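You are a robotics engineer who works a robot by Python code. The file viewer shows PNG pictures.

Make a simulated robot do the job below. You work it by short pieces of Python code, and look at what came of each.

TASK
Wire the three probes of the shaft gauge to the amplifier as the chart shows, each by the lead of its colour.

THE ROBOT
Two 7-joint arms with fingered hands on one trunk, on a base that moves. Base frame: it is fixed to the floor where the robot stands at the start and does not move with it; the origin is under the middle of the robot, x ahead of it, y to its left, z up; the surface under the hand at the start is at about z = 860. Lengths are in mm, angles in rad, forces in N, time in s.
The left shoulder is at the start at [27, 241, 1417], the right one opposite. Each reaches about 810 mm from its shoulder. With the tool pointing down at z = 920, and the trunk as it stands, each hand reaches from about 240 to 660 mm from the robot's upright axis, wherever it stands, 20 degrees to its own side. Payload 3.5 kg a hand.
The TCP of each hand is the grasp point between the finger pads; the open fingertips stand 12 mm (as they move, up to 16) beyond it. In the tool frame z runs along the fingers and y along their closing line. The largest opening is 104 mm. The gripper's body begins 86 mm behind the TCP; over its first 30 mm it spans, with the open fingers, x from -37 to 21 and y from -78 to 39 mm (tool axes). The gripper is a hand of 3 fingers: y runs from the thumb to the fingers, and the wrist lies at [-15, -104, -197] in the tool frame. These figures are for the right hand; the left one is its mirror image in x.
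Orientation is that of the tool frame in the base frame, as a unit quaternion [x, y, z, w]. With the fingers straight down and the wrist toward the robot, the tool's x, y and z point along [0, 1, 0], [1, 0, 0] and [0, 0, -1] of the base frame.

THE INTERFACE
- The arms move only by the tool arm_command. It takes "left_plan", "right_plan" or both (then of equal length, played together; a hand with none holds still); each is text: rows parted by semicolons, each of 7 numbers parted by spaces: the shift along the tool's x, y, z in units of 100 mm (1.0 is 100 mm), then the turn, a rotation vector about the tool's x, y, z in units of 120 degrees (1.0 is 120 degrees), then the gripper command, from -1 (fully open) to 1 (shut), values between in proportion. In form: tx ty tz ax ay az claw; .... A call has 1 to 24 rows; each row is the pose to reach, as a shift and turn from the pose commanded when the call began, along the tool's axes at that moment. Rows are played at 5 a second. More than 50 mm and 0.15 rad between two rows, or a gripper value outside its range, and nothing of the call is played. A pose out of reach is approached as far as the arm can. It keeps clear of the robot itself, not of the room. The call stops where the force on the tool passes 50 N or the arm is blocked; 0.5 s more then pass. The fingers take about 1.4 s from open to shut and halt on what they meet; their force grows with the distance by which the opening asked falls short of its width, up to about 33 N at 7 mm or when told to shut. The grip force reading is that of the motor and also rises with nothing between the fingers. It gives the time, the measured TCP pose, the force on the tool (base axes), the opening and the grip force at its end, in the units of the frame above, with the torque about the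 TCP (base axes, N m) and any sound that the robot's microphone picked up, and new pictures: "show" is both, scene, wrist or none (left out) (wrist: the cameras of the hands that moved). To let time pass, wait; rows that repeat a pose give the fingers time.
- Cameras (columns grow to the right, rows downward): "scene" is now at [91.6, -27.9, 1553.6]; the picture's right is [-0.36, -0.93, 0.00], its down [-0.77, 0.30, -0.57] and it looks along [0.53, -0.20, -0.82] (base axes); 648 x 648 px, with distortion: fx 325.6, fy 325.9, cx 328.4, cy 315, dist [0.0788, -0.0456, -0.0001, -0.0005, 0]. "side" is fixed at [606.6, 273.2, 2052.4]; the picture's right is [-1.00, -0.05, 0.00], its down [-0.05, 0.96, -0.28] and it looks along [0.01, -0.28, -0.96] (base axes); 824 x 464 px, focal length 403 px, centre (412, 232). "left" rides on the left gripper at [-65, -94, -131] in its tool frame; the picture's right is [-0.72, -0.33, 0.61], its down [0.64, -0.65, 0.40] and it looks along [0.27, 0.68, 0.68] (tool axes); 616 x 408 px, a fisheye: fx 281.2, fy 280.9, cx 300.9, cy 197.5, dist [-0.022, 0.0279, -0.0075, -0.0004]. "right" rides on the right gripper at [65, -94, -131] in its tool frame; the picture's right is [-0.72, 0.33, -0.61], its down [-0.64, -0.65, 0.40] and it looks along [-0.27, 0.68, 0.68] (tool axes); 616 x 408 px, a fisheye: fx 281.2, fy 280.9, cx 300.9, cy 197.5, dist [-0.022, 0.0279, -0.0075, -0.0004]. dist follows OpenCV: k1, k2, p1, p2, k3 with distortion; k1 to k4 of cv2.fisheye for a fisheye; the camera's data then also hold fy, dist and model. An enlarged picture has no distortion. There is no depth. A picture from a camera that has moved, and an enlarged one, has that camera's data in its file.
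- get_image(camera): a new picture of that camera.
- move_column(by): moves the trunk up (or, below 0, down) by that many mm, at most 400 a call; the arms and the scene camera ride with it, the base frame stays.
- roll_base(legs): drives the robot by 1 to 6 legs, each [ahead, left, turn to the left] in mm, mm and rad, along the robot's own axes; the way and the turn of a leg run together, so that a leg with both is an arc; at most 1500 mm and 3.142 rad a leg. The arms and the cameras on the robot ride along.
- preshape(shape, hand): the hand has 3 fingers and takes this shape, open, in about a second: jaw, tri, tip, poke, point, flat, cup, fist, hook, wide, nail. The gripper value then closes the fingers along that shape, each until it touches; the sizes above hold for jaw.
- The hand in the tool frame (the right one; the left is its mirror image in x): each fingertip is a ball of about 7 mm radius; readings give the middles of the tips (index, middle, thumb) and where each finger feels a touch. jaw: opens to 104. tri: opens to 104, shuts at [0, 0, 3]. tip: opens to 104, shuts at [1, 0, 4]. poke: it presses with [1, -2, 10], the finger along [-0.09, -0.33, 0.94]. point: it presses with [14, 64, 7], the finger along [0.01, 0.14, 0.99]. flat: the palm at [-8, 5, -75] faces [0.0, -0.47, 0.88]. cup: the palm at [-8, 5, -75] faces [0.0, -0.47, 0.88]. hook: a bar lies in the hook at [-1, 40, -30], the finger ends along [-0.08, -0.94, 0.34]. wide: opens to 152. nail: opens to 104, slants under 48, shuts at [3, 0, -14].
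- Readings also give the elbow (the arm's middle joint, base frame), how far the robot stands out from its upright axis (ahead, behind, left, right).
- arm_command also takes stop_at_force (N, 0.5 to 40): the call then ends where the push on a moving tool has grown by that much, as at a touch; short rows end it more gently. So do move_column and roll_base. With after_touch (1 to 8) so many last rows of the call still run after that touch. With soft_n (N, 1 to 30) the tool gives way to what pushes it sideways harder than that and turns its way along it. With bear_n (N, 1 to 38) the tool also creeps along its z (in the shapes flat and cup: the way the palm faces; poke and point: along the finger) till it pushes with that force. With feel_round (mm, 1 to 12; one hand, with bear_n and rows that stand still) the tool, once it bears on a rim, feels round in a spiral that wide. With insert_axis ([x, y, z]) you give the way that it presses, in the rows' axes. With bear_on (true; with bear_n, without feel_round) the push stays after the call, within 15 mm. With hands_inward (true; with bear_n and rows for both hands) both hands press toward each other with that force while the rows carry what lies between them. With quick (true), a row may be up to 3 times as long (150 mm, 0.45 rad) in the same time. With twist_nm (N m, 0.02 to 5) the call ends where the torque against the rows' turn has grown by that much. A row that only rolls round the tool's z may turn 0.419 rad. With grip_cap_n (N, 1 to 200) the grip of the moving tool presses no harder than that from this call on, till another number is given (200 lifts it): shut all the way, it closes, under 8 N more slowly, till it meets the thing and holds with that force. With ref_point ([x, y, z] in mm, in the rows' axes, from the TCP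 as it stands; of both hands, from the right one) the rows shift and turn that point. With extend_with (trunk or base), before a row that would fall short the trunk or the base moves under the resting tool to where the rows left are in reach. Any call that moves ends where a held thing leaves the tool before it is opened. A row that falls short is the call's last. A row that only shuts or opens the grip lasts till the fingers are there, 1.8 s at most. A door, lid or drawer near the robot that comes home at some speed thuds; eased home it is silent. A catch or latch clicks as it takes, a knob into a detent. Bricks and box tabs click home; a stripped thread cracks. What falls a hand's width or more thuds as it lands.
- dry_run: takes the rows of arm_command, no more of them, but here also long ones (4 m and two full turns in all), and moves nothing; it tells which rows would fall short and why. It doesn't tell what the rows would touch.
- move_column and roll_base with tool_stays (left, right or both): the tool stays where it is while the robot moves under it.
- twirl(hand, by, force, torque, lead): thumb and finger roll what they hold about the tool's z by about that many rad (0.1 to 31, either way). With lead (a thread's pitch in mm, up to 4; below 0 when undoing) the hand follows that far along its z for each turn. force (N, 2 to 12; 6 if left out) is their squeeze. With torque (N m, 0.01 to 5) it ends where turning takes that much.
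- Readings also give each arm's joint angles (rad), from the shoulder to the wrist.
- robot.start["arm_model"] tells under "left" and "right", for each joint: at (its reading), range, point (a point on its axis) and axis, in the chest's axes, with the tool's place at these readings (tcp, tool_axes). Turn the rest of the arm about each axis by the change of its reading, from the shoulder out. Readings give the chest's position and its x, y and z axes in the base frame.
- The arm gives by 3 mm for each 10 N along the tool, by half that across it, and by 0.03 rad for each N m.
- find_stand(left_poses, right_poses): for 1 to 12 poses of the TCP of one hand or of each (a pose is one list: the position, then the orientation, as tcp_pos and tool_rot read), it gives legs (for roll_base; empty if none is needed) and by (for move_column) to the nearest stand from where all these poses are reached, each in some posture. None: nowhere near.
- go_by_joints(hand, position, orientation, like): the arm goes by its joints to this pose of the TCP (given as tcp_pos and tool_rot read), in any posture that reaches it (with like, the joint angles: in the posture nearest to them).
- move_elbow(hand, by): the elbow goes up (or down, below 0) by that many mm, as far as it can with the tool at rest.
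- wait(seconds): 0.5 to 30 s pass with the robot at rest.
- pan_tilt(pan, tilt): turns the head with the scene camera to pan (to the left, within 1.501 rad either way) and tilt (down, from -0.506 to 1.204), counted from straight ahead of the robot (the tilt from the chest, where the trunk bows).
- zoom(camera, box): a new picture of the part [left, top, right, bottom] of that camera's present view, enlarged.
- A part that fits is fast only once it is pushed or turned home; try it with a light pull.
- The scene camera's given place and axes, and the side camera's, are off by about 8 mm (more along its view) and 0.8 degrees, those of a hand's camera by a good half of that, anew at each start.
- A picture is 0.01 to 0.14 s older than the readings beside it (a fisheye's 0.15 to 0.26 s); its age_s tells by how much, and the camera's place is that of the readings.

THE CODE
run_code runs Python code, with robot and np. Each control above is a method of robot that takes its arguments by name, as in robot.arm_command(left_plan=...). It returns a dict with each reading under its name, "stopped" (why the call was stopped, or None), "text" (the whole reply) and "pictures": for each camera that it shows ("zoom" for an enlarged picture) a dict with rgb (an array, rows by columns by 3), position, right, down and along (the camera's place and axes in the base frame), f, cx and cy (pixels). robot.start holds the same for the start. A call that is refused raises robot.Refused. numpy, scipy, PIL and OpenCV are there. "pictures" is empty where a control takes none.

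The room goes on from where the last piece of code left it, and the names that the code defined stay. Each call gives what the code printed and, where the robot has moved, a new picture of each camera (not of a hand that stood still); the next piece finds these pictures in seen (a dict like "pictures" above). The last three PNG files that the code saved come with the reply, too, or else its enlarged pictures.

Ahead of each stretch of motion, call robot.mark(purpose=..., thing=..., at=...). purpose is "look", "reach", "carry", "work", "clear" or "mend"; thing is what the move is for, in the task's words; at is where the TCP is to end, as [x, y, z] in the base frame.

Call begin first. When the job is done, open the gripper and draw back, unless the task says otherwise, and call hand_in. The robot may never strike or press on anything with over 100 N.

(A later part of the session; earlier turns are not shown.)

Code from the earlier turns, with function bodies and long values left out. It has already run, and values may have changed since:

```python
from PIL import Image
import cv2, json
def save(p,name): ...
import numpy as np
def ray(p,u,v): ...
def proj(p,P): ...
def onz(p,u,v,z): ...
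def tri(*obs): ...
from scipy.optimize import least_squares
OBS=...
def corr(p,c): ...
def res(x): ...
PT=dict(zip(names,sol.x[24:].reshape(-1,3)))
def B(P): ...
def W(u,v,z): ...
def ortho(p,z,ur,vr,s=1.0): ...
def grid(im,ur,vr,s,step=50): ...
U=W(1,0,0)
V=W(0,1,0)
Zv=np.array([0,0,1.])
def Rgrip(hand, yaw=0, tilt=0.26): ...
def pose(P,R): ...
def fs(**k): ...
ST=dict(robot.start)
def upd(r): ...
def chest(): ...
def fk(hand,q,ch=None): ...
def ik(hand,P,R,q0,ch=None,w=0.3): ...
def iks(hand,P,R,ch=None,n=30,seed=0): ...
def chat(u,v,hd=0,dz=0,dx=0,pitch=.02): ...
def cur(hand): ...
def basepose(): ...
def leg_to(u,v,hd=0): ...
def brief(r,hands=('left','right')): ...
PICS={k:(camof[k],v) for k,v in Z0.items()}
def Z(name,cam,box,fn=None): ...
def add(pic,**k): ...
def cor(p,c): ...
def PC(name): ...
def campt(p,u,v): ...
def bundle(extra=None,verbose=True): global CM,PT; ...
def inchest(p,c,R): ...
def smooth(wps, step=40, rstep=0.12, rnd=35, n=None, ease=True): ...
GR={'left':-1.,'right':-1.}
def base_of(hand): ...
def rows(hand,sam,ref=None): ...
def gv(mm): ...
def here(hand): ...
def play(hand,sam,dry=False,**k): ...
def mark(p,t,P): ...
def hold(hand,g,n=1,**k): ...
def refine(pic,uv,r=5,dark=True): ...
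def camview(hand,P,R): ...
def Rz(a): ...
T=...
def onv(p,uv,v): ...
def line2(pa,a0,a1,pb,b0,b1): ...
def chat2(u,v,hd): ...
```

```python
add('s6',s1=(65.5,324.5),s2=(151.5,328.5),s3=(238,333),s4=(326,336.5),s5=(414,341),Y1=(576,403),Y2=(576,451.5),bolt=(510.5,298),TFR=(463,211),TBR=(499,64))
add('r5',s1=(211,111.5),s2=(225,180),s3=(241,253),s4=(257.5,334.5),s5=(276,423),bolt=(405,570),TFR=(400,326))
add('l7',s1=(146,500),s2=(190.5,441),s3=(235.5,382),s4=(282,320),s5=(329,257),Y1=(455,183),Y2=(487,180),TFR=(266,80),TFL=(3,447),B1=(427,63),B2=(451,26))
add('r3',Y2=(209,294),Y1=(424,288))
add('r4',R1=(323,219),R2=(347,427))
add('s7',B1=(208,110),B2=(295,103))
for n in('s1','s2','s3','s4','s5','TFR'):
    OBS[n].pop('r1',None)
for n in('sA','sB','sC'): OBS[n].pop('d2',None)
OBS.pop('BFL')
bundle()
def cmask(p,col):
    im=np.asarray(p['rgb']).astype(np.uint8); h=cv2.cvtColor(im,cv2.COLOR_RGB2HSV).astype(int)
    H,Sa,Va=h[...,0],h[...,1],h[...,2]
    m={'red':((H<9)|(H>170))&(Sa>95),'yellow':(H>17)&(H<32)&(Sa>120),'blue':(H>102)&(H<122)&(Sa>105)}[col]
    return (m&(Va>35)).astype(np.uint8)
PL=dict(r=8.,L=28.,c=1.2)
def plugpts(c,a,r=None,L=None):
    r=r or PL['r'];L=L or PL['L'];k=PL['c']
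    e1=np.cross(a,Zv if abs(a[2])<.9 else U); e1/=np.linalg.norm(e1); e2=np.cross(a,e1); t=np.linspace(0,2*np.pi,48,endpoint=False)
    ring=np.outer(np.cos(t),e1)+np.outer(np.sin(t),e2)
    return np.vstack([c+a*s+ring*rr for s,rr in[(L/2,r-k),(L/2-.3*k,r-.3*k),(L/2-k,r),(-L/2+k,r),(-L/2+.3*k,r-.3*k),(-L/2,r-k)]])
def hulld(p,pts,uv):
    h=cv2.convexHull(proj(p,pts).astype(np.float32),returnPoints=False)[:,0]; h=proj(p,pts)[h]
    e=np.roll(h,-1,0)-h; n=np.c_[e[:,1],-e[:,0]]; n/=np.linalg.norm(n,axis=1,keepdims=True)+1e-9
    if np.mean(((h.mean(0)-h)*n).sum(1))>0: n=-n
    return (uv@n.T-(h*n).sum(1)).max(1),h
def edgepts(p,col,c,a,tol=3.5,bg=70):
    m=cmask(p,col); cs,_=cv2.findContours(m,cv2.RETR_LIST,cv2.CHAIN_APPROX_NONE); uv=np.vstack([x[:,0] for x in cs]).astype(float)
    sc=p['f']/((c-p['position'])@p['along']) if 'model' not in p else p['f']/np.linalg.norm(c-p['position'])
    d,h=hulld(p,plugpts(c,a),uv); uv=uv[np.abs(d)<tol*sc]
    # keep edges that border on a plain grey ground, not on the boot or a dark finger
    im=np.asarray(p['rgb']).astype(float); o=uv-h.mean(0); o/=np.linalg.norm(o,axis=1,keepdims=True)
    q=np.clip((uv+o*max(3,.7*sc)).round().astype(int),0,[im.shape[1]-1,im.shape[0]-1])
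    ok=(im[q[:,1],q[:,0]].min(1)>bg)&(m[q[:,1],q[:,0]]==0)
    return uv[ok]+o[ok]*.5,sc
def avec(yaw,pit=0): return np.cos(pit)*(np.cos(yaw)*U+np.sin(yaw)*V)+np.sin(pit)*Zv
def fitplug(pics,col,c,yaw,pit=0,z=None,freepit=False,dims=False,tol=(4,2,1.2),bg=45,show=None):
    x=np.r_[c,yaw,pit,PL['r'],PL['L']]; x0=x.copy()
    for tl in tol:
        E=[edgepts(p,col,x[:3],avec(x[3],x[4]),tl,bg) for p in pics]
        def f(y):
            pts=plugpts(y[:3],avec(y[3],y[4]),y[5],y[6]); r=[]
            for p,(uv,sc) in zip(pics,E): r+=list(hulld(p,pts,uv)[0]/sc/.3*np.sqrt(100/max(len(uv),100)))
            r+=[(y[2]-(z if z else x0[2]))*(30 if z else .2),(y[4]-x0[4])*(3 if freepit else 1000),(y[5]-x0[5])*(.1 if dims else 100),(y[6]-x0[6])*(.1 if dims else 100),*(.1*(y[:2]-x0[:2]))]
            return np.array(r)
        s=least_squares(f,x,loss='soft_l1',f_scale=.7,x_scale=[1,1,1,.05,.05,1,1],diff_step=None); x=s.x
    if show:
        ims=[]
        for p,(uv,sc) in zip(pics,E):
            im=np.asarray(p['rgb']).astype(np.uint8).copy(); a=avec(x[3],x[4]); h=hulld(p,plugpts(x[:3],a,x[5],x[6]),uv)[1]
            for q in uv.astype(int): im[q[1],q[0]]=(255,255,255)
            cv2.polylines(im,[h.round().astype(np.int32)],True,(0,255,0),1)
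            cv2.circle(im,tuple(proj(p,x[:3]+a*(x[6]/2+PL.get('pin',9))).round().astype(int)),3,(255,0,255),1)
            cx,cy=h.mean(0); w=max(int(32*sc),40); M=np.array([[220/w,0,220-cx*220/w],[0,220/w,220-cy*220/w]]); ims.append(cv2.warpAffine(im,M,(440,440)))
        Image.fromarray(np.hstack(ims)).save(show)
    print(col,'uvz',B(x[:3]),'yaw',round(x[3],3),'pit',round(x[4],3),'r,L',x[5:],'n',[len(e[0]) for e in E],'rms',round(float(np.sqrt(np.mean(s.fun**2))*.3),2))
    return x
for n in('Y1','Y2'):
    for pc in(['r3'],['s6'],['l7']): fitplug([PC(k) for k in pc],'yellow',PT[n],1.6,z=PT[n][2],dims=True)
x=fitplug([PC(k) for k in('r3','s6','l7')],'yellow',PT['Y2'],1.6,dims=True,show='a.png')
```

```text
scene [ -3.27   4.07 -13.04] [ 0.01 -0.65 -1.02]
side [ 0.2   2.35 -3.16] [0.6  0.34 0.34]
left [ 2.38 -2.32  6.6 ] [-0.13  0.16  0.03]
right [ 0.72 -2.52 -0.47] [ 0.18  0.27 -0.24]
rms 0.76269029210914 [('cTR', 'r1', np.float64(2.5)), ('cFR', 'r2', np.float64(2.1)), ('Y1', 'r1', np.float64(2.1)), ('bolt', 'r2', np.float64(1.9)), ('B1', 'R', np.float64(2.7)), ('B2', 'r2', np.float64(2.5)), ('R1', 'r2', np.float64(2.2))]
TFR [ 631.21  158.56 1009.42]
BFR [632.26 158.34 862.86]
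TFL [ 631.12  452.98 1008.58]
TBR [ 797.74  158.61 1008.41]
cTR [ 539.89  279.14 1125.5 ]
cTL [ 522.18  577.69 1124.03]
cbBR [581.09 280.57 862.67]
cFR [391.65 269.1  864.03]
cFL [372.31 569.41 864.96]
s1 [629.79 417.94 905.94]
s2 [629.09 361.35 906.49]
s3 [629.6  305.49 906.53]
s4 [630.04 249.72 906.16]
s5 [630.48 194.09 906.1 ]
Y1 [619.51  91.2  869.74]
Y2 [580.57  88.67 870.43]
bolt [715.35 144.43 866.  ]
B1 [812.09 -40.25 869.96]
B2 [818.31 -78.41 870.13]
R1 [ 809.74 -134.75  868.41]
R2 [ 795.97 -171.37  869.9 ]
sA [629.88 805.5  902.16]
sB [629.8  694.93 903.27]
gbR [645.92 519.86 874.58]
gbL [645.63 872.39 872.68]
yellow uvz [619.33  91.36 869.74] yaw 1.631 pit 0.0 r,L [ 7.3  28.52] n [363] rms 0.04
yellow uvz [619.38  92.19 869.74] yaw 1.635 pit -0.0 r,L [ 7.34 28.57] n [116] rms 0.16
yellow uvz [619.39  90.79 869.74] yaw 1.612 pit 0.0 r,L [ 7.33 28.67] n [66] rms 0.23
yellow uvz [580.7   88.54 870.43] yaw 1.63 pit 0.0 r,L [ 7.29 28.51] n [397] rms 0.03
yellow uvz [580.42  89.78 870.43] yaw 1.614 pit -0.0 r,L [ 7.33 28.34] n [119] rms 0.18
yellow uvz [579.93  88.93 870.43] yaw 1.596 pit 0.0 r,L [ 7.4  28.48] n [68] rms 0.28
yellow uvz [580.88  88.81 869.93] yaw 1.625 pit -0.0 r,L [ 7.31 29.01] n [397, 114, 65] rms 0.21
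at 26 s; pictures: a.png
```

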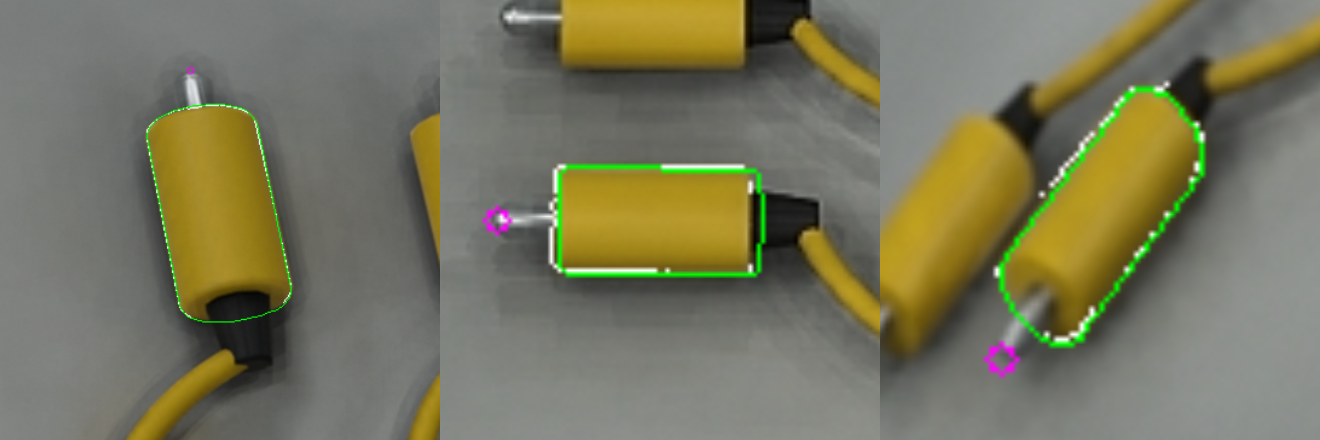

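```python
PL.update(r=7.3,L=28.5,pin=9.5); ZP=869.8; PHI=0.23; DG=6.0
x=fitplug([PC('r4'),PC('s1')],'red',PT['R1'],-.25,z=ZP,show='a.png')
def grasp_pose(c,yaw,hand='right',h=5.5):
    a=avec(yaw); return c-a*DG+Zv*h,Rgrip(hand,yaw,PHI)
Pg,Rg=grasp_pose(x[:3],x[3]); xR1=x
pre=Pg-Rg[:,2]*42
P,R=cur('right')
sam=smooth([(P,R,-1),(pre-Rg[:,2]*45,Rg,gv(24)),(pre,Rg,gv(24))],step=30,rnd=30)
r=play('right',sam,dry=True)
if 'every row is in reach' in r['text']:
    mark('reach','red lead',Pg); r=play('right',sam); print(r['right_fingertips'])
```

```text
red uvz [ 806.88 -133.27  869.81] yaw -0.302 pit 0.0 r,L [ 7.32 28.5 ] n [257, 130] rms 0.16
every row is in reach
right fingertips at the last pose, as now bent (base frame): [[699.0, -406.0, 913.0], [712.0, -417.0, 915.0], [624.0, -496.0, 915.0]]
t 28.7 stopped None
right uvz [ 791.04 -128.97  916.  ] F [-0.57  0.28 -0.2 ] T [-0.01 -0.04  0.03] open 23.6 gf 0.0 q [-0.738, 2.122, -0.414, 1.194, 0.763, 0.649, 0.909] elb [ 520. -203. 1296.]
 err [-0.98 -0.33 -0.2 ] rot 0.008
  > right joints allow a turn about the tool's z of: [0.524, -0.524]
[[6.1, 14.3, 3.5], [-11.4, 17.3, 3.0], [-0.5, -13.5, 1.4]]
at 29 s; pictures: scene, right, side, a.png
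```

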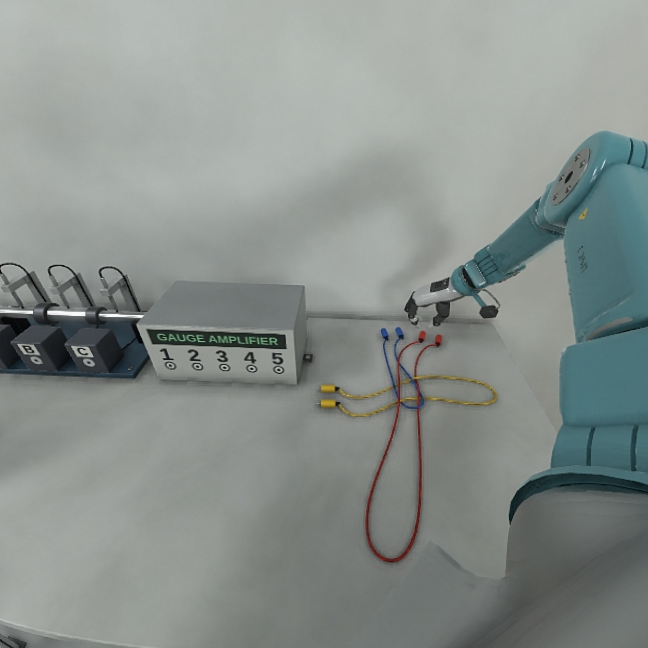

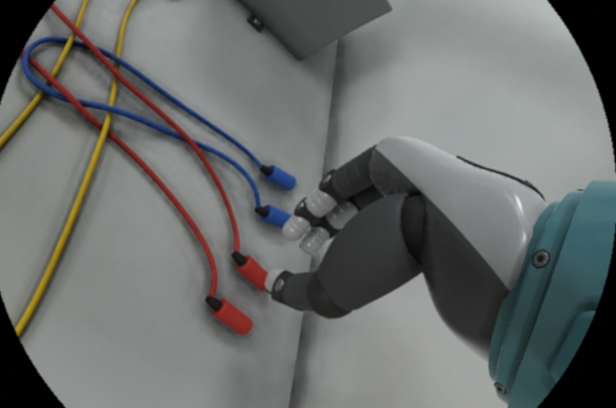

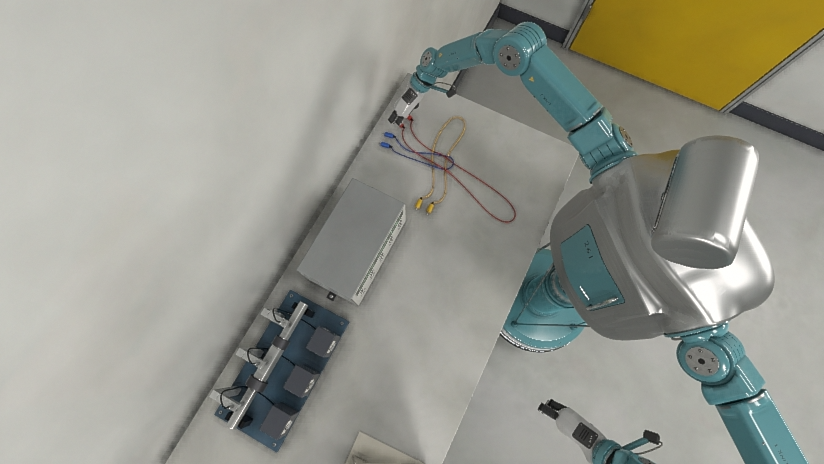

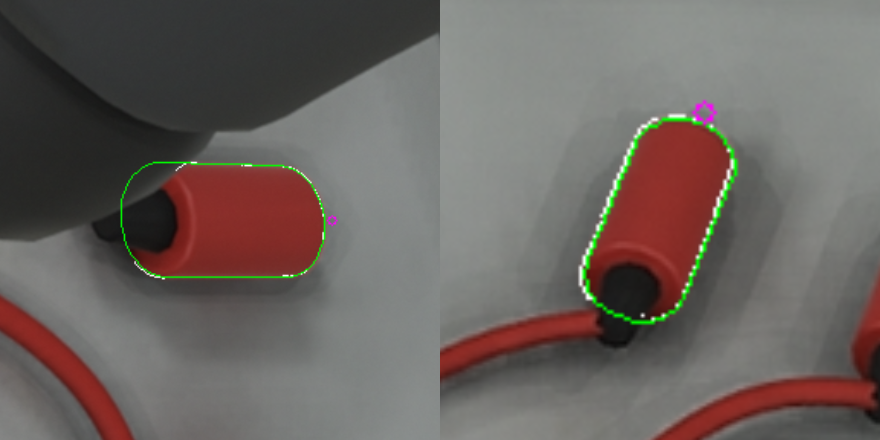

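```python
def box_around(p,P,w):
    u,v=proj(p,P); H,Wd=p['rgb'].shape[:2]; l=int(np.clip(u-w,0,Wd-2*w)); t=int(np.clip(v-w,0,H-2*w)); return [l,t,l+2*w,t+2*w]
def tips_world(hand):
    P,R=cur(hand); return np.array(ST[hand+'_fingertips'])@R.T+P
def draw(p,pts,fn,rad=None):
    im=np.asarray(p['rgb']).astype(np.uint8).copy()
    for i,P in enumerate(np.atleast_2d(pts)):
        q=proj(p,P); rr=int((rad or 0)*p['f']/((P-p['position'])@p['along']))
        cv2.circle(im,tuple(q.round().astype(int)),max(rr,3),(0,255,0),1)
    Image.fromarray(im).save(fn)
Z('r6','right',[195,155,345,345]);Z('s8','scene',[370,255,478,363])
draw(PC('r6'),tips_world('right'),'a.png',7);draw(PC('s8'),tips_world('right'),'b.png',7)
for n,col,yw in[('R1','red',-.3),('R2','red',-.3),('B1','blue',.15),('B2','blue',.15)]:
    for k in('r6','s8'): print(n,k,end=' '); x=fitplug([PC(k)],col,PT[n],yw,z=ZP,tol=(5,2,1.2),show='c.png' if (n,k)==('R1','r6') else None)
r=robot.get_image(camera='right'); print(r.keys())
```

```text
R1 r6 red uvz [ 802.68 -133.41  869.8 ] yaw -0.3 pit -0.0 r,L [ 7.3 28.5] n [108] rms 0.22
R1 s8 red uvz [ 807.22 -133.2   869.8 ] yaw -0.301 pit 0.0 r,L [ 7.3 28.5] n [145] rms 0.13
R2 r6 red uvz [ 790.95 -170.41  869.8 ] yaw -0.303 pit -0.0 r,L [ 7.3 28.5] n [214] rms 0.07
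R2 s8 red uvz [ 795.42 -170.73  869.8 ] yaw -0.304 pit 0.0 r,L [ 7.3 28.5] n [143] rms 0.13
B1 r6 blue uvz [806.74 -42.07 869.79] yaw 0.187 pit -0.0 r,L [ 7.29 28.5 ] n [132] rms 0.18
B1 s8 blue uvz [811.1  -40.32 869.8 ] yaw 0.171 pit 0.0 r,L [ 7.3 28.5] n [152] rms 0.16
B2 r6 blue uvz [813.82 -79.56 869.8 ] yaw 0.169 pit -0.0 r,L [ 7.3 28.5] n [91] rms 0.21
B2 s8 blue uvz [817.84 -78.45 869.8 ] yaw 0.173 pit 0.0 r,L [ 7.3 28.5] n [138] rms 0.14
dict_keys(['stopped', 'text', 'taken', 'pictures'])
at 29 s; pictures: a.png, b.png, c.png
```

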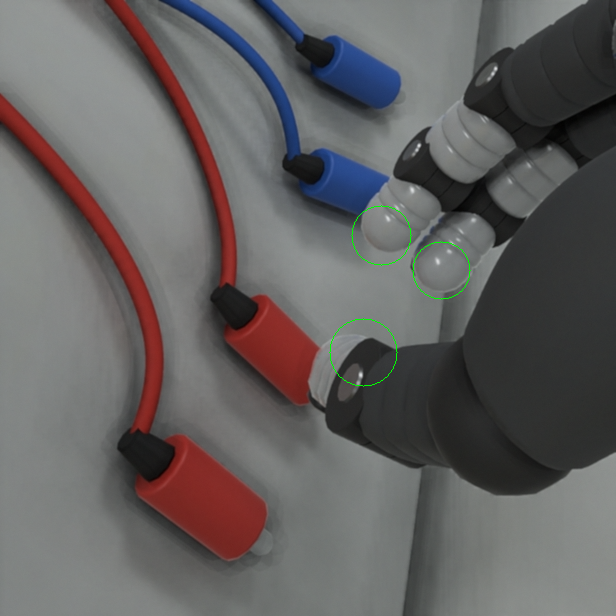

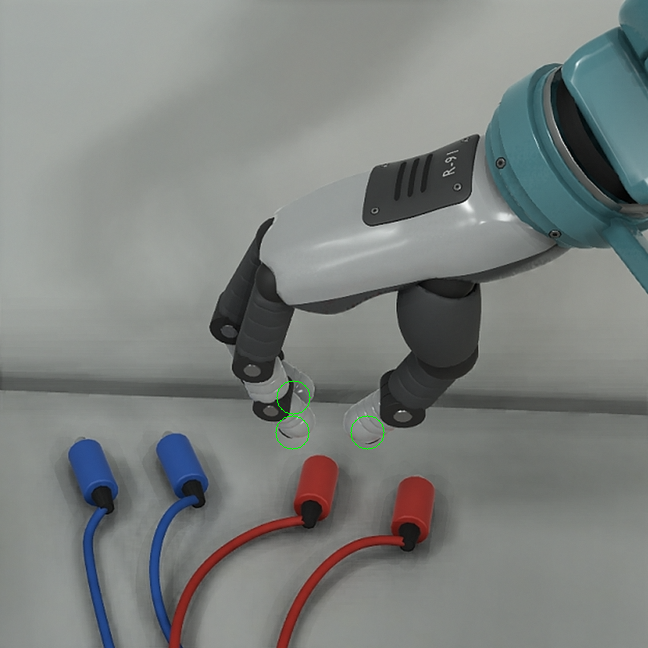

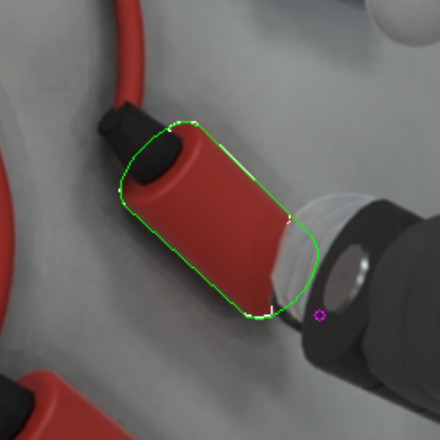

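```python
x=fitplug([PC('r6')],'red',PT['R1'],-.3,z=867.5,tol=(5,2,1.2))
Pg,Rg=grasp_pose(x[:3],x[3])
def relmove(hand,Pt,Rt,g,n=None,step=15,**k):
    P,R=cur(hand); return play(hand,smooth([(P,R,g),(Pt,Rt,g)],step=step,n=n),**k)
mark('reach','red lead',Pg)
r=relmove('right',Pg-Rg[:,2]*19,Rg,gv(33),n=4); print(r['right_fingertips'])
Z('r7','right',[205,165,355,335]);Z('s9','scene',[370,270,478,378])
draw(PC('r7'),tips_world('right'),'a.png',7);draw(PC('s9'),tips_world('right'),'b.png',7)
x=fitplug([PC('r7')],'red',x[:3],-.3,z=867.5,tol=(5,2,1.2),show='c.png')
```

```text
red uvz [ 804.49 -132.59  867.5 ] yaw -0.31 pit 0.0 r,L [ 7.31 28.5 ] n [108] rms 0.19
t 29.8 stopped None
right uvz [ 796.58 -129.25  891.4 ] F [-0.42 -0.75 -0.3 ] T [ 0.01 -0.03 -0.01] open 31.7 gf 0.0 q [-0.894, 2.089, -0.291, 1.103, 0.766, 0.672, 0.913] elb [ 525. -201. 1269.]
 err [ 1.93  0.19 -0.1 ] rot 0.009
  > right joints allow a turn about the tool's z of: [0.524, -0.349]
[[5.8, 23.3, 4.0], [-11.6, 23.4, 3.4], [0.0, -23.2, 2.8]]
red uvz [ 804.36 -133.42  867.5 ] yaw -0.309 pit -0.0 r,L [ 7.3 28.5] n [137] rms 0.17
at 30 s; pictures: scene, right, side, a.png, b.png, c.png
```

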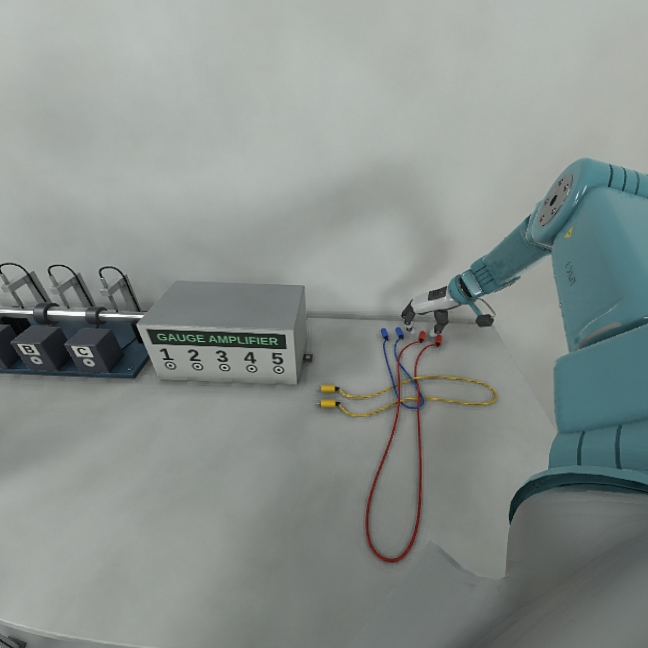

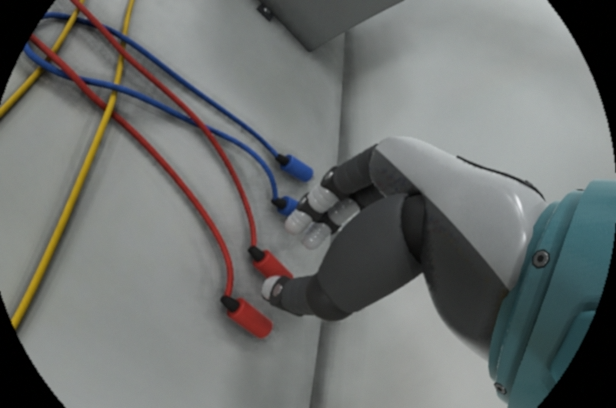

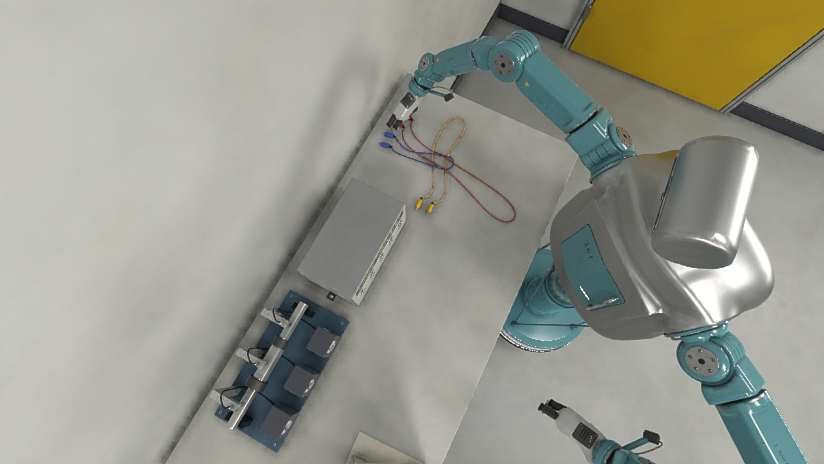

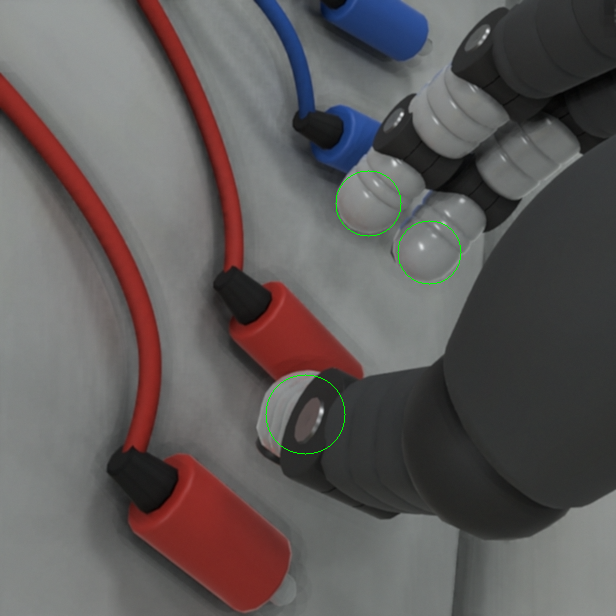

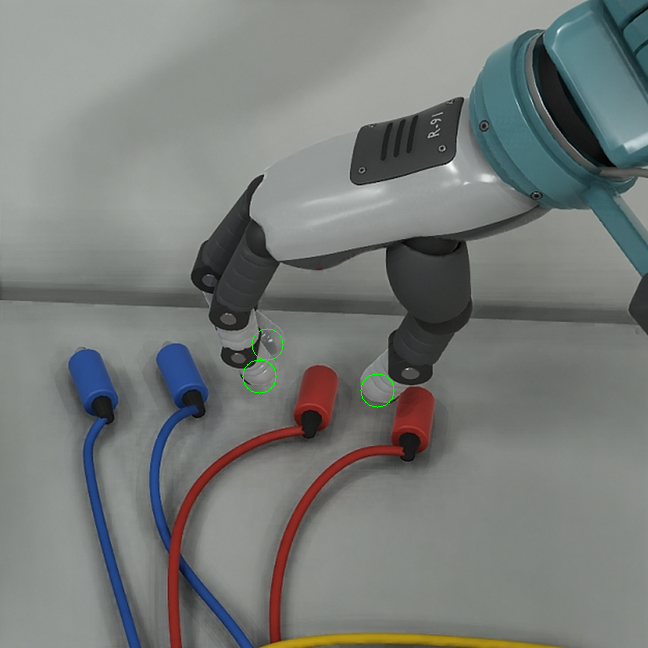

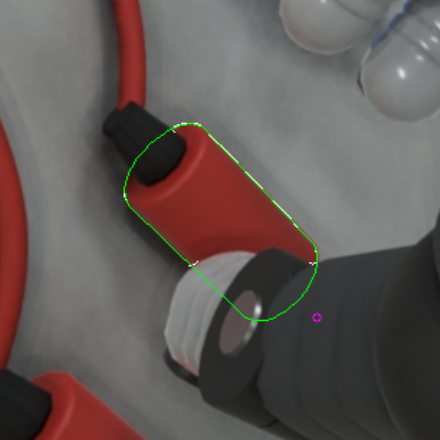

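```python
Pg,Rg=grasp_pose(x[:3],x[3]); P,R=cur('right'); g=gv(27.5)
sam=[(P+(Pg-P)*f,Rg,g) for f in(.3,.6,.85,1.0)]+[(Pg-Zv*k,Rg,g) for k in(1.2,2.4,3.5)]
r=play('right',sam,stop_at_force=3); print(r['right_fingertips'],r.get('right_touch'))
Z('r8','right',[215,175,345,325]);Z('s10','scene',[370,270,478,378])
draw(PC('r8'),tips_world('right'),'a.png',7);draw(PC('s10'),tips_world('right'),'b.png',7)
print('tips z',tips_world('right')[:,2])
```

```text
t 31.8 stopped stopped in row 7 (right hand): the force on the tool changed by as much as was asked; the commanded pose now lies on the row's line, as far along as the tool got
right uvz [ 798.5  -131.22  874.  ] F [-0.08  0.4   3.2 ] T [ 0.05  0.04 -0.03] open 28.1 gf 0.0 q [-1.011, 2.077, -0.209, 1.056, 0.805, 0.665, 0.873] elb [ 530. -198. 1254.]
 err [-0.14  0.38  4.5 ] rot 0.003
  > right joints allow a turn about the tool's z of: [3.316, -0.175]
  > stopped in row 7 (right hand): the force on the tool changed by as much as was asked; the commanded pose now lies on the row's line, as far along as the tool got
[[6.1, 19.7, 4.4], [-11.3, 21.1, 4.1], [1.0, -22.2, 2.7]] [[10.4, 21.4, 12.1], None, None]
tips z [868.32 872.62 871.14]
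at 32 s; pictures: scene, right, side, a.png, b.png
```

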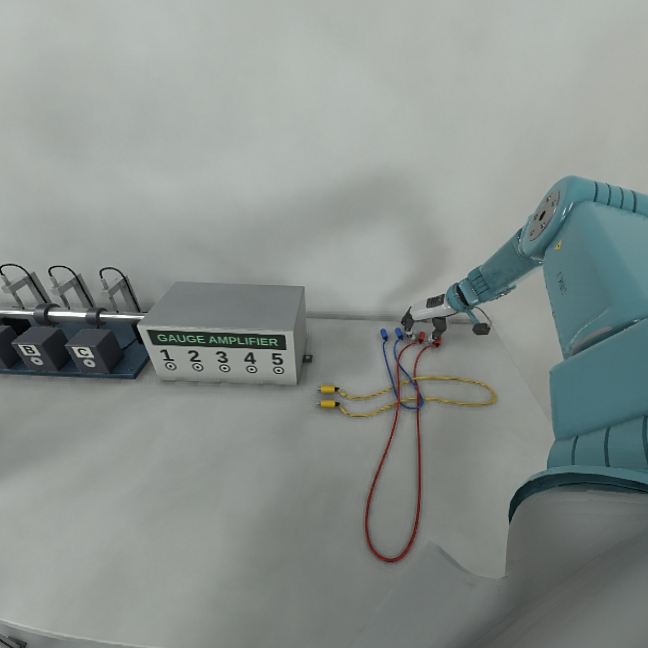

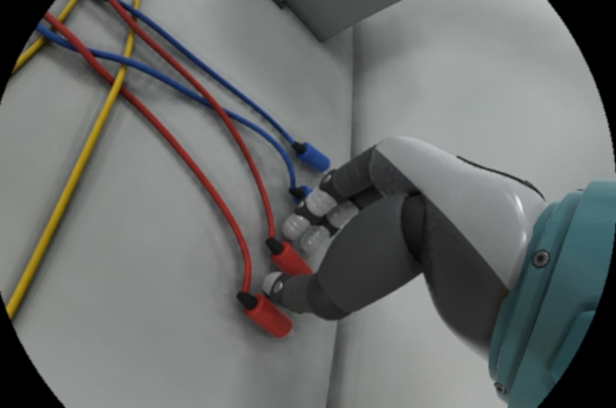

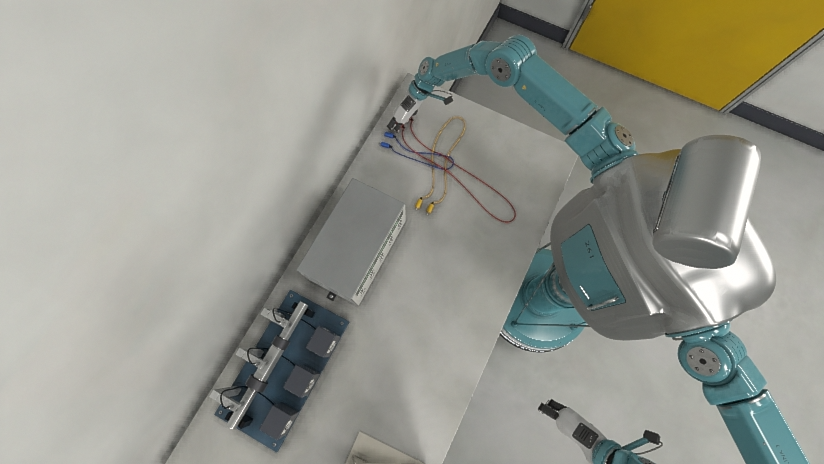

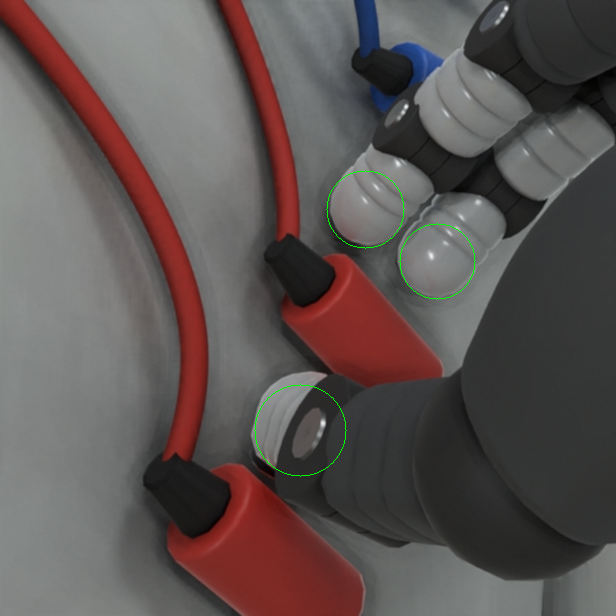

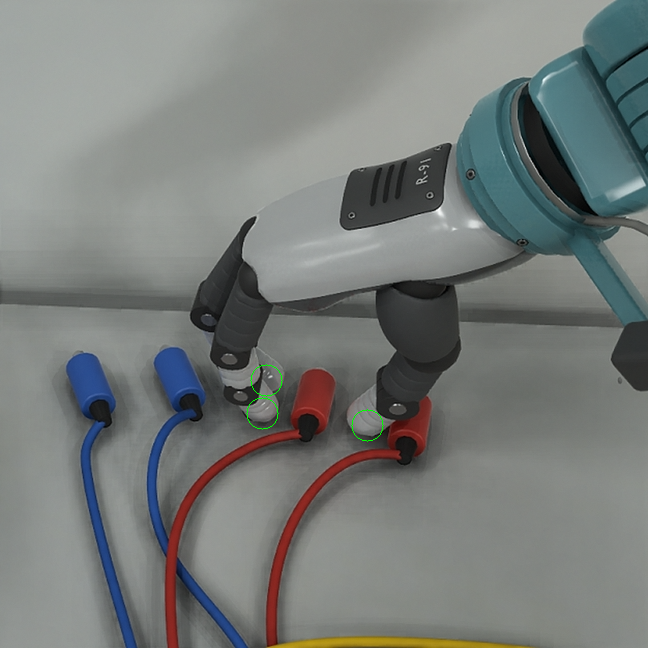

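```python
ZP=867.3
x=fitplug([PC('r8')],'red',x[:3],-.3,z=ZP,tol=(5,2,1.2))
a=avec(x[3]); P,R=cur('right')
print('tips along the plug',(tips_world('right')-x[:3])@a,'across',(tips_world('right')-x[:3])@np.cross(Zv,a),'plug in tool',R.T@(x[:3]-P))
```

```text
red uvz [ 805.61 -132.44  867.3 ] yaw -0.311 pit 0.0 r,L [ 7.3 28.5] n [157] rms 0.21
tips along the plug [-12.16   4.69  -7.4 ] across [ 18.66  20.14 -23.22] plug in tool [-5.42  0.98  8.17]
at 32 s; pictures: none, as the robot has not moved
```

```python
def step(hand,dlist,g=None,rot=None,**k):
    # rows as world shifts from the commanded pose
    P,R=cur(hand); g=GR[hand] if g is None else g; gs=g if np.ndim(g) else [g]*len(dlist)
    sam=[(P+d,(R if rot is None else rot[i]@R),gs[i]) for i,d in enumerate(dlist)]
    return play(hand,sam,**k)
d=a*0.9+Zv*0.6
r=step('right',[d,d],g=[gv(27.5),1.0],grip_cap_n=18); print(r['right_fingertips'],r.get('right_touch'))
def inhand(pics,col,c_t=None,a_t=None,hand='right',show='c.png',tol=(4,2,1.2)):
    P,R=cur(hand); c=P+R@(np.array([-5,0,7.]) if c_t is None else c_t); aw=R@(np.array([-np.cos(PHI),0,np.sin(PHI)]) if a_t is None else a_t)
    x=fitplug([PC(k) for k in pics],col,c,np.arctan2(aw@V,aw@U),np.arcsin(aw[2]),freepit=True,tol=tol,show=show)
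    c_t=R.T@(x[:3]-P); a_t=R.T@avec(x[3],x[4]); print('  in tool: centre',c_t,'axis',a_t,'pin tip',c_t+a_t*(PL['L']/2+PL['pin'])); return c_t,a_t
Z('r9','right',[225,195,335,305],'a.png');Z('s11','scene',[370,270,478,378],'b.png')
ct,at=inhand(['r9','s11'],'red')
```

```text
t 33.4 stopped None
right uvz [ 798.79 -132.08  873.8 ] F [-1.55  0.49  1.4 ] T [-0.01  0.    0.01] open 7.7 gf 18.6 q [-1.016, 2.079, -0.208, 1.051, 0.805, 0.668, 0.876] elb [ 528. -194. 1258.]
 err [-0.57 -0.58 -0.8 ] rot 0.003
  > right joints allow a turn about the tool's z of: [3.316, -0.175]
[[5.9, 10.4, 4.2], [-10.8, 8.4, 2.9], [-0.1, -12.9, 3.0]] [[5.9, 6.1, 5.0], [-9.8, 5.3, 5.4], [1.1, -9.7, 5.1]]
red uvz [ 805.88 -134.66  868.44] yaw -0.426 pit 0.187 r,L [ 7.3 28.5] n [145, 66] rms 0.38
  in tool: centre [-6.09 -0.32  6.96] axis [-0.99 -0.12  0.05] pin tip [-29.65  -3.1    8.06]
at 33 s; pictures: scene, right, side, a.png, b.png, c.png
```

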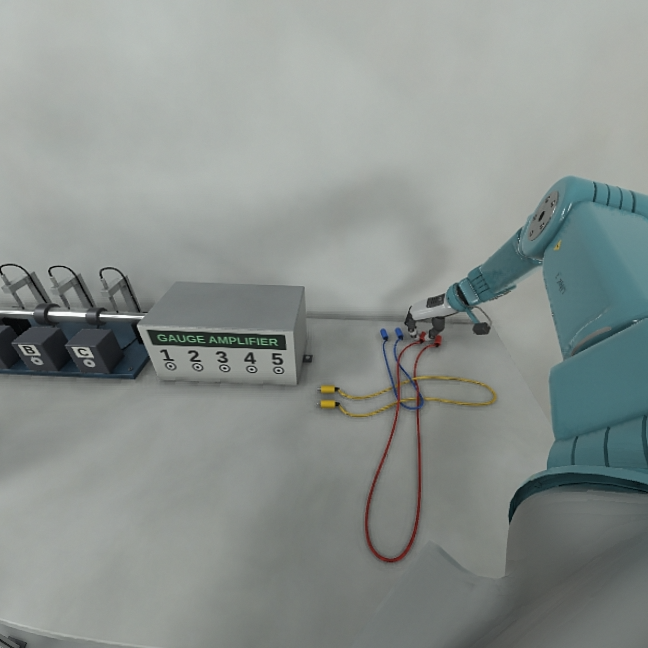

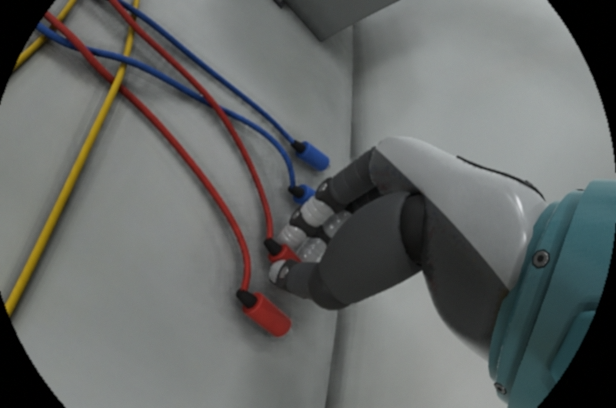

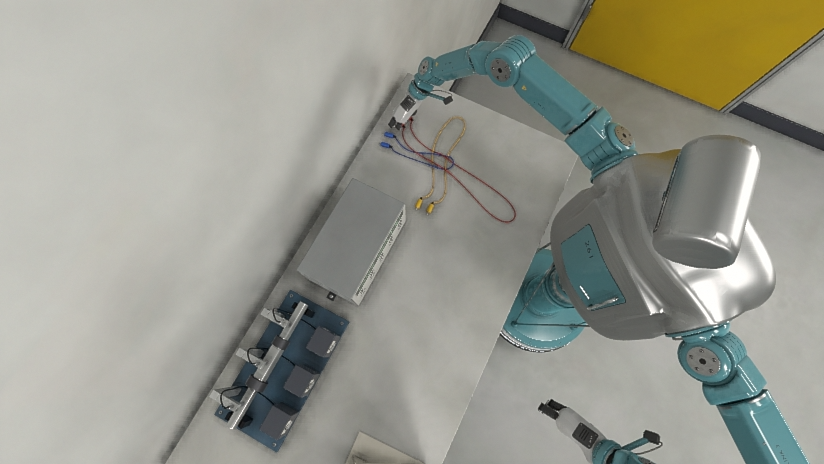

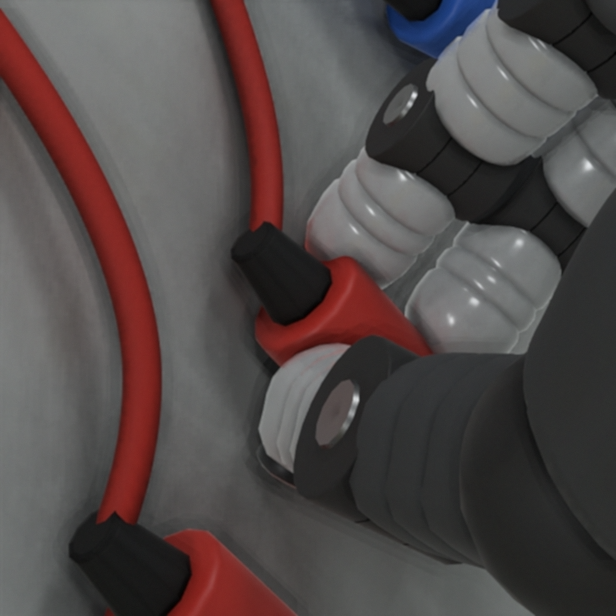

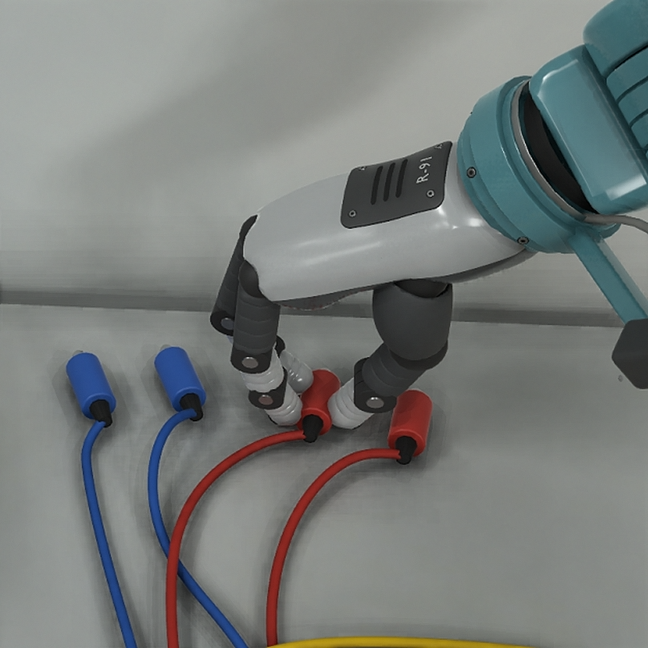

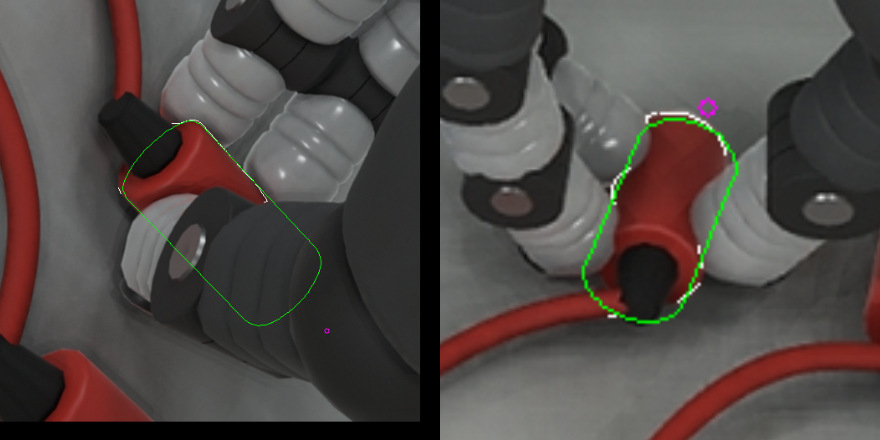

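```python
ct=np.array([-6,-1.5,7.5]); at=np.array([-np.cos(PHI),0,np.sin(PHI)])
def pose_for(tipP,R,ct,at): return tipP-R@(ct+at*(PL['L']/2+PL['pin']))
SK={k:PT[k].copy() for k in('s1','s3','s4','s5','sA','sB')}
R0=Rgrip('right',0,PHI); Ppre=pose_for(SK['s4']-U*48,R0,ct,at)
P,R=cur('right')
wps=[(P,R,1),(P+Zv*45-U*8,R,1),(W(690,-80,1030),Rgrip('right',-.25,PHI),1),(W(510,70,1050),Rgrip('right',-.1,PHI),1),(W(480,230,975),R0,1),(Ppre,R0,1)]
sam=smooth(wps,step=36,rnd=40); 
sam=[(P+Zv*4,R,1)]+sam
print(len(sam),B(Ppre)); r=play('right',sam,dry=True)
q=np.array(ST['right_joint angles'])
for s in sam[::3]+[sam[-1]]:
    q,e=ik('right',s[0],s[1],q,w=1.); print(B(s[0]).round(),q,round(e,1),B(fk('right',q)[2][3]).round())
```

```text
23 [550.74 251.22 912.1 ]
every row is in reach
right fingertips at the last pose, as now bent (base frame): [[606.0, 5.0, 907.0], [621.0, -3.0, 911.0], [602.0, -18.0, 910.0]]
[ 799. -132.  878.] [-1.    2.08 -0.22  1.05  0.8   0.67  0.88] 0.0 [ 528. -197. 1257.]
[ 770. -121.  941.] [-0.58  2.19 -0.56  1.36  0.83  0.62  0.84] 0.0 [ 508. -199. 1330.]
[ 702.  -86. 1014.] [-0.23  2.42 -0.75  1.77  0.88  0.54  0.79] 0.0 [ 457. -193. 1415.]
[ 624.  -25. 1037.] [-0.04  2.53 -0.67  2.12  0.94  0.32  0.73] 0.0 [ 416. -198. 1451.]
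[ 543.   43. 1046.] [ 0.07  2.47 -0.42  2.4   0.97 -0.03  0.78] 0.0 [ 406. -222. 1447.]
[ 499.  127. 1023.] [-0.27  2.33  0.1   2.42  0.81 -0.38  1.03] 0.0 [ 469. -185. 1404.]
[487. 217. 977.] [-0.74  2.49  0.48  2.21  0.68 -0.47  1.23] 0.0 [ 506.  -84. 1365.]
[543. 249. 919.] [-0.98  2.54  0.51  1.89  0.6  -0.32  1.2 ] 0.0 [ 522.  -50. 1315.]
[551. 251. 912.] [-1.01  2.55  0.51  1.85  0.6  -0.3   1.19] 0.0 [ 523.  -47. 1310.]
at 33 s; pictures: scene, side
```

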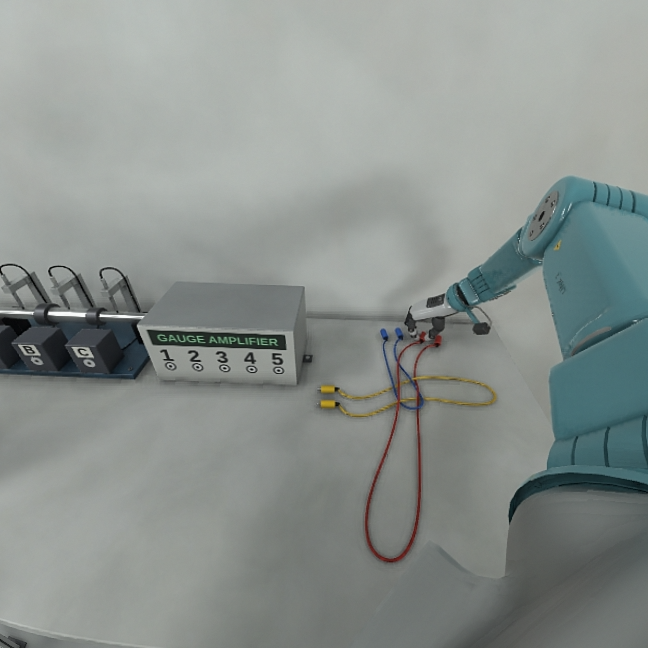

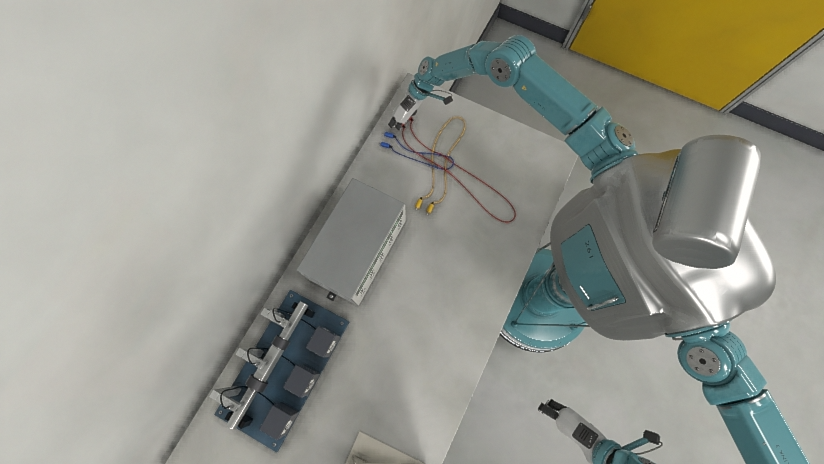

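```python
q00=np.array(ST['right_joint angles']); P,R=cur('right')
Pl=W(735,-105,1000); Rl=Rgrip('right',-.28,PHI)
q0=q00
for f in np.linspace(0,1,6)[1:]: q0,e=ik('right',P+(Pl-P)*f,Rl,q0,w=1.)
print(q0)
for Pe,Re,like in[(W(490,200,985),R0,[1.0,.9,-1.1,1.8,1.0,-.85,-.1]),(W(490,200,985),R0,[.7,1.2,-.9,1.9,1.0,-.7,0]),(W(510,70,1030),R0,[.6,1.3,-.8,2,1.0,-.7,0])]:
    q1,e=ik('right',Pe,Re,np.array(like),w=.5); print('to',q1,round(e,2))
    for f in np.linspace(0,1,9):
        p,T_,pts=fk('right',q0+(q1-q0)*f); print('  ',B(p).round(),'z',B(T_[:,2]),'x',B(T_[:,0]),'elb',B(pts[3]).round(),'wr',B(pts[5]).round())
```

```text
[-0.32  2.35 -0.72  1.6   0.83  0.6   0.85]
to [ 1.09  1.03 -1.03  2.25  0.94 -1.21  0.29] 0.0
   [ 735. -105. 1000.] z [ 0.22 -0.06 -0.97] x [-0.94  0.27 -0.23] elb [ 476. -196. 1390.] wr [ 677. -197. 1196.]
   [ 732. -123.  972.] z [ 0.24 -0.05 -0.97] x [-0.88  0.42 -0.24] elb [ 467. -247. 1366.] wr [ 654. -213. 1161.]
   [ 717. -115.  937.] z [ 0.23 -0.04 -0.97] x [-0.83  0.51 -0.22] elb [ 461. -285. 1330.] wr [ 632. -204. 1124.]
   [693. -81. 905.] z [ 0.18 -0.03 -0.98] x [-0.81  0.56 -0.17] elb [ 460. -307. 1286.] wr [ 612. -171. 1093.]
   [661. -26. 887.] z [ 0.13 -0.01 -0.99] x [-0.83  0.55 -0.11] elb [ 465. -311. 1239.] wr [ 592. -120. 1077.]
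   [623.  40. 887.] z [ 0.09  0.01 -1.  ] x [-0.87  0.48 -0.08] elb [ 476. -297. 1195.] wr [ 569.  -60. 1079.]
   [581. 106. 906.] z [ 0.08  0.01 -1.  ] x [-0.93  0.36 -0.07] elb [ 491. -268. 1160.] wr [ 541.    1. 1100.]
   [535. 161. 941.] z [ 0.13  0.   -0.99] x [-0.97  0.19 -0.12] elb [ 508. -225. 1139.] wr [ 505.   55. 1135.]
   [490. 200. 985.] z [ 0.23 -0.   -0.97] x [-0.97 -0.   -0.23] elb [ 524. -173. 1133.] wr [ 460.   96. 1181.]
to [ 0.99  1.   -0.91  2.25  0.93 -1.26  0.25] 0.0
   [ 735. -105. 1000.] z [ 0.22 -0.06 -0.97] x [-0.94  0.27 -0.23] elb [ 476. -196. 1390.] wr [ 677. -197. 1196.]
   [ 732. -120.  969.] z [ 0.24 -0.06 -0.97] x [-0.88  0.41 -0.25] elb [ 469. -246. 1365.] wr [ 654. -210. 1158.]
   [ 717. -111.  933.] z [ 0.23 -0.05 -0.97] x [-0.84  0.5  -0.22] elb [ 464. -283. 1327.] wr [ 632. -199. 1121.]
   [693. -76. 902.] z [ 0.19 -0.04 -0.98] x [-0.82  0.54 -0.18] elb [ 463. -305. 1282.] wr [ 612. -165. 1091.]
   [661. -22. 884.] z [ 0.14 -0.02 -0.99] x [-0.84  0.53 -0.13] elb [ 468. -309. 1234.] wr [ 591. -114. 1076.]
   [623.  43. 885.] z [ 0.1  -0.01 -0.99] x [-0.88  0.46 -0.09] elb [ 477. -296. 1189.] wr [ 568.  -55. 1078.]
   [580. 107. 904.] z [ 0.09 -0.   -1.  ] x [-0.93  0.35 -0.09] elb [ 490. -266. 1152.] wr [ 540.    4. 1099.]
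   [535. 161. 940.] z [ 0.13 -0.   -0.99] x [-0.97  0.19 -0.13] elb [ 505. -223. 1127.] wr [ 504.   57. 1135.]
   [490. 200. 985.] z [ 0.23 -0.   -0.97] x [-0.97 -0.   -0.23] elb [ 519. -171. 1117.] wr [ 460.   96. 1181.]
to [ 0.76  1.67 -0.66  2.45  1.34 -0.87  0.08] 0.0
   [ 735. -105. 1000.] z [ 0.22 -0.06 -0.97] x [-0.94  0.27 -0.23] elb [ 476. -196. 1390.] wr [ 677. -197. 1196.]
   [731. -96. 993.] z [ 0.26 -0.03 -0.96] x [-0.9   0.36 -0.26] elb [ 466. -228. 1383.] wr [ 656. -193. 1180.]
   [720. -80. 986.] z [ 0.28 -0.02 -0.96] x [-0.87  0.42 -0.26] elb [ 458. -256. 1371.] wr [ 635. -178. 1169.]
   [700. -57. 981.] z [ 0.27 -0.   -0.96] x [-0.86  0.45 -0.24] elb [ 452. -280. 1354.] wr [ 614. -156. 1162.]
   [672. -28. 980.] z [ 0.25  0.01 -0.97] x [-0.87  0.45 -0.22] elb [ 448. -299. 1333.] wr [ 592. -130. 1162.]
   [638.   3. 985.] z [ 0.22  0.01 -0.98] x [-0.9   0.4  -0.19] elb [ 447. -311. 1310.] wr [ 568. -101. 1170.]
   [597.  33. 996.] z [ 0.2   0.01 -0.98] x [-0.93  0.31 -0.18] elb [ 450. -318. 1287.] wr [ 542.  -74. 1184.]
   [ 554.   56. 1012.] z [ 0.2   0.01 -0.98] x [-0.97  0.17 -0.19] elb [ 455. -318. 1264.] wr [ 512.  -51. 1204.]
   [ 510.   70. 1030.] z [ 0.23 -0.   -0.97] x [-0.97 -0.   -0.23] elb [ 463. -313. 1244.] wr [ 480.  -34. 1226.]
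at 33 s; pictures: none, as the robot has not moved
```

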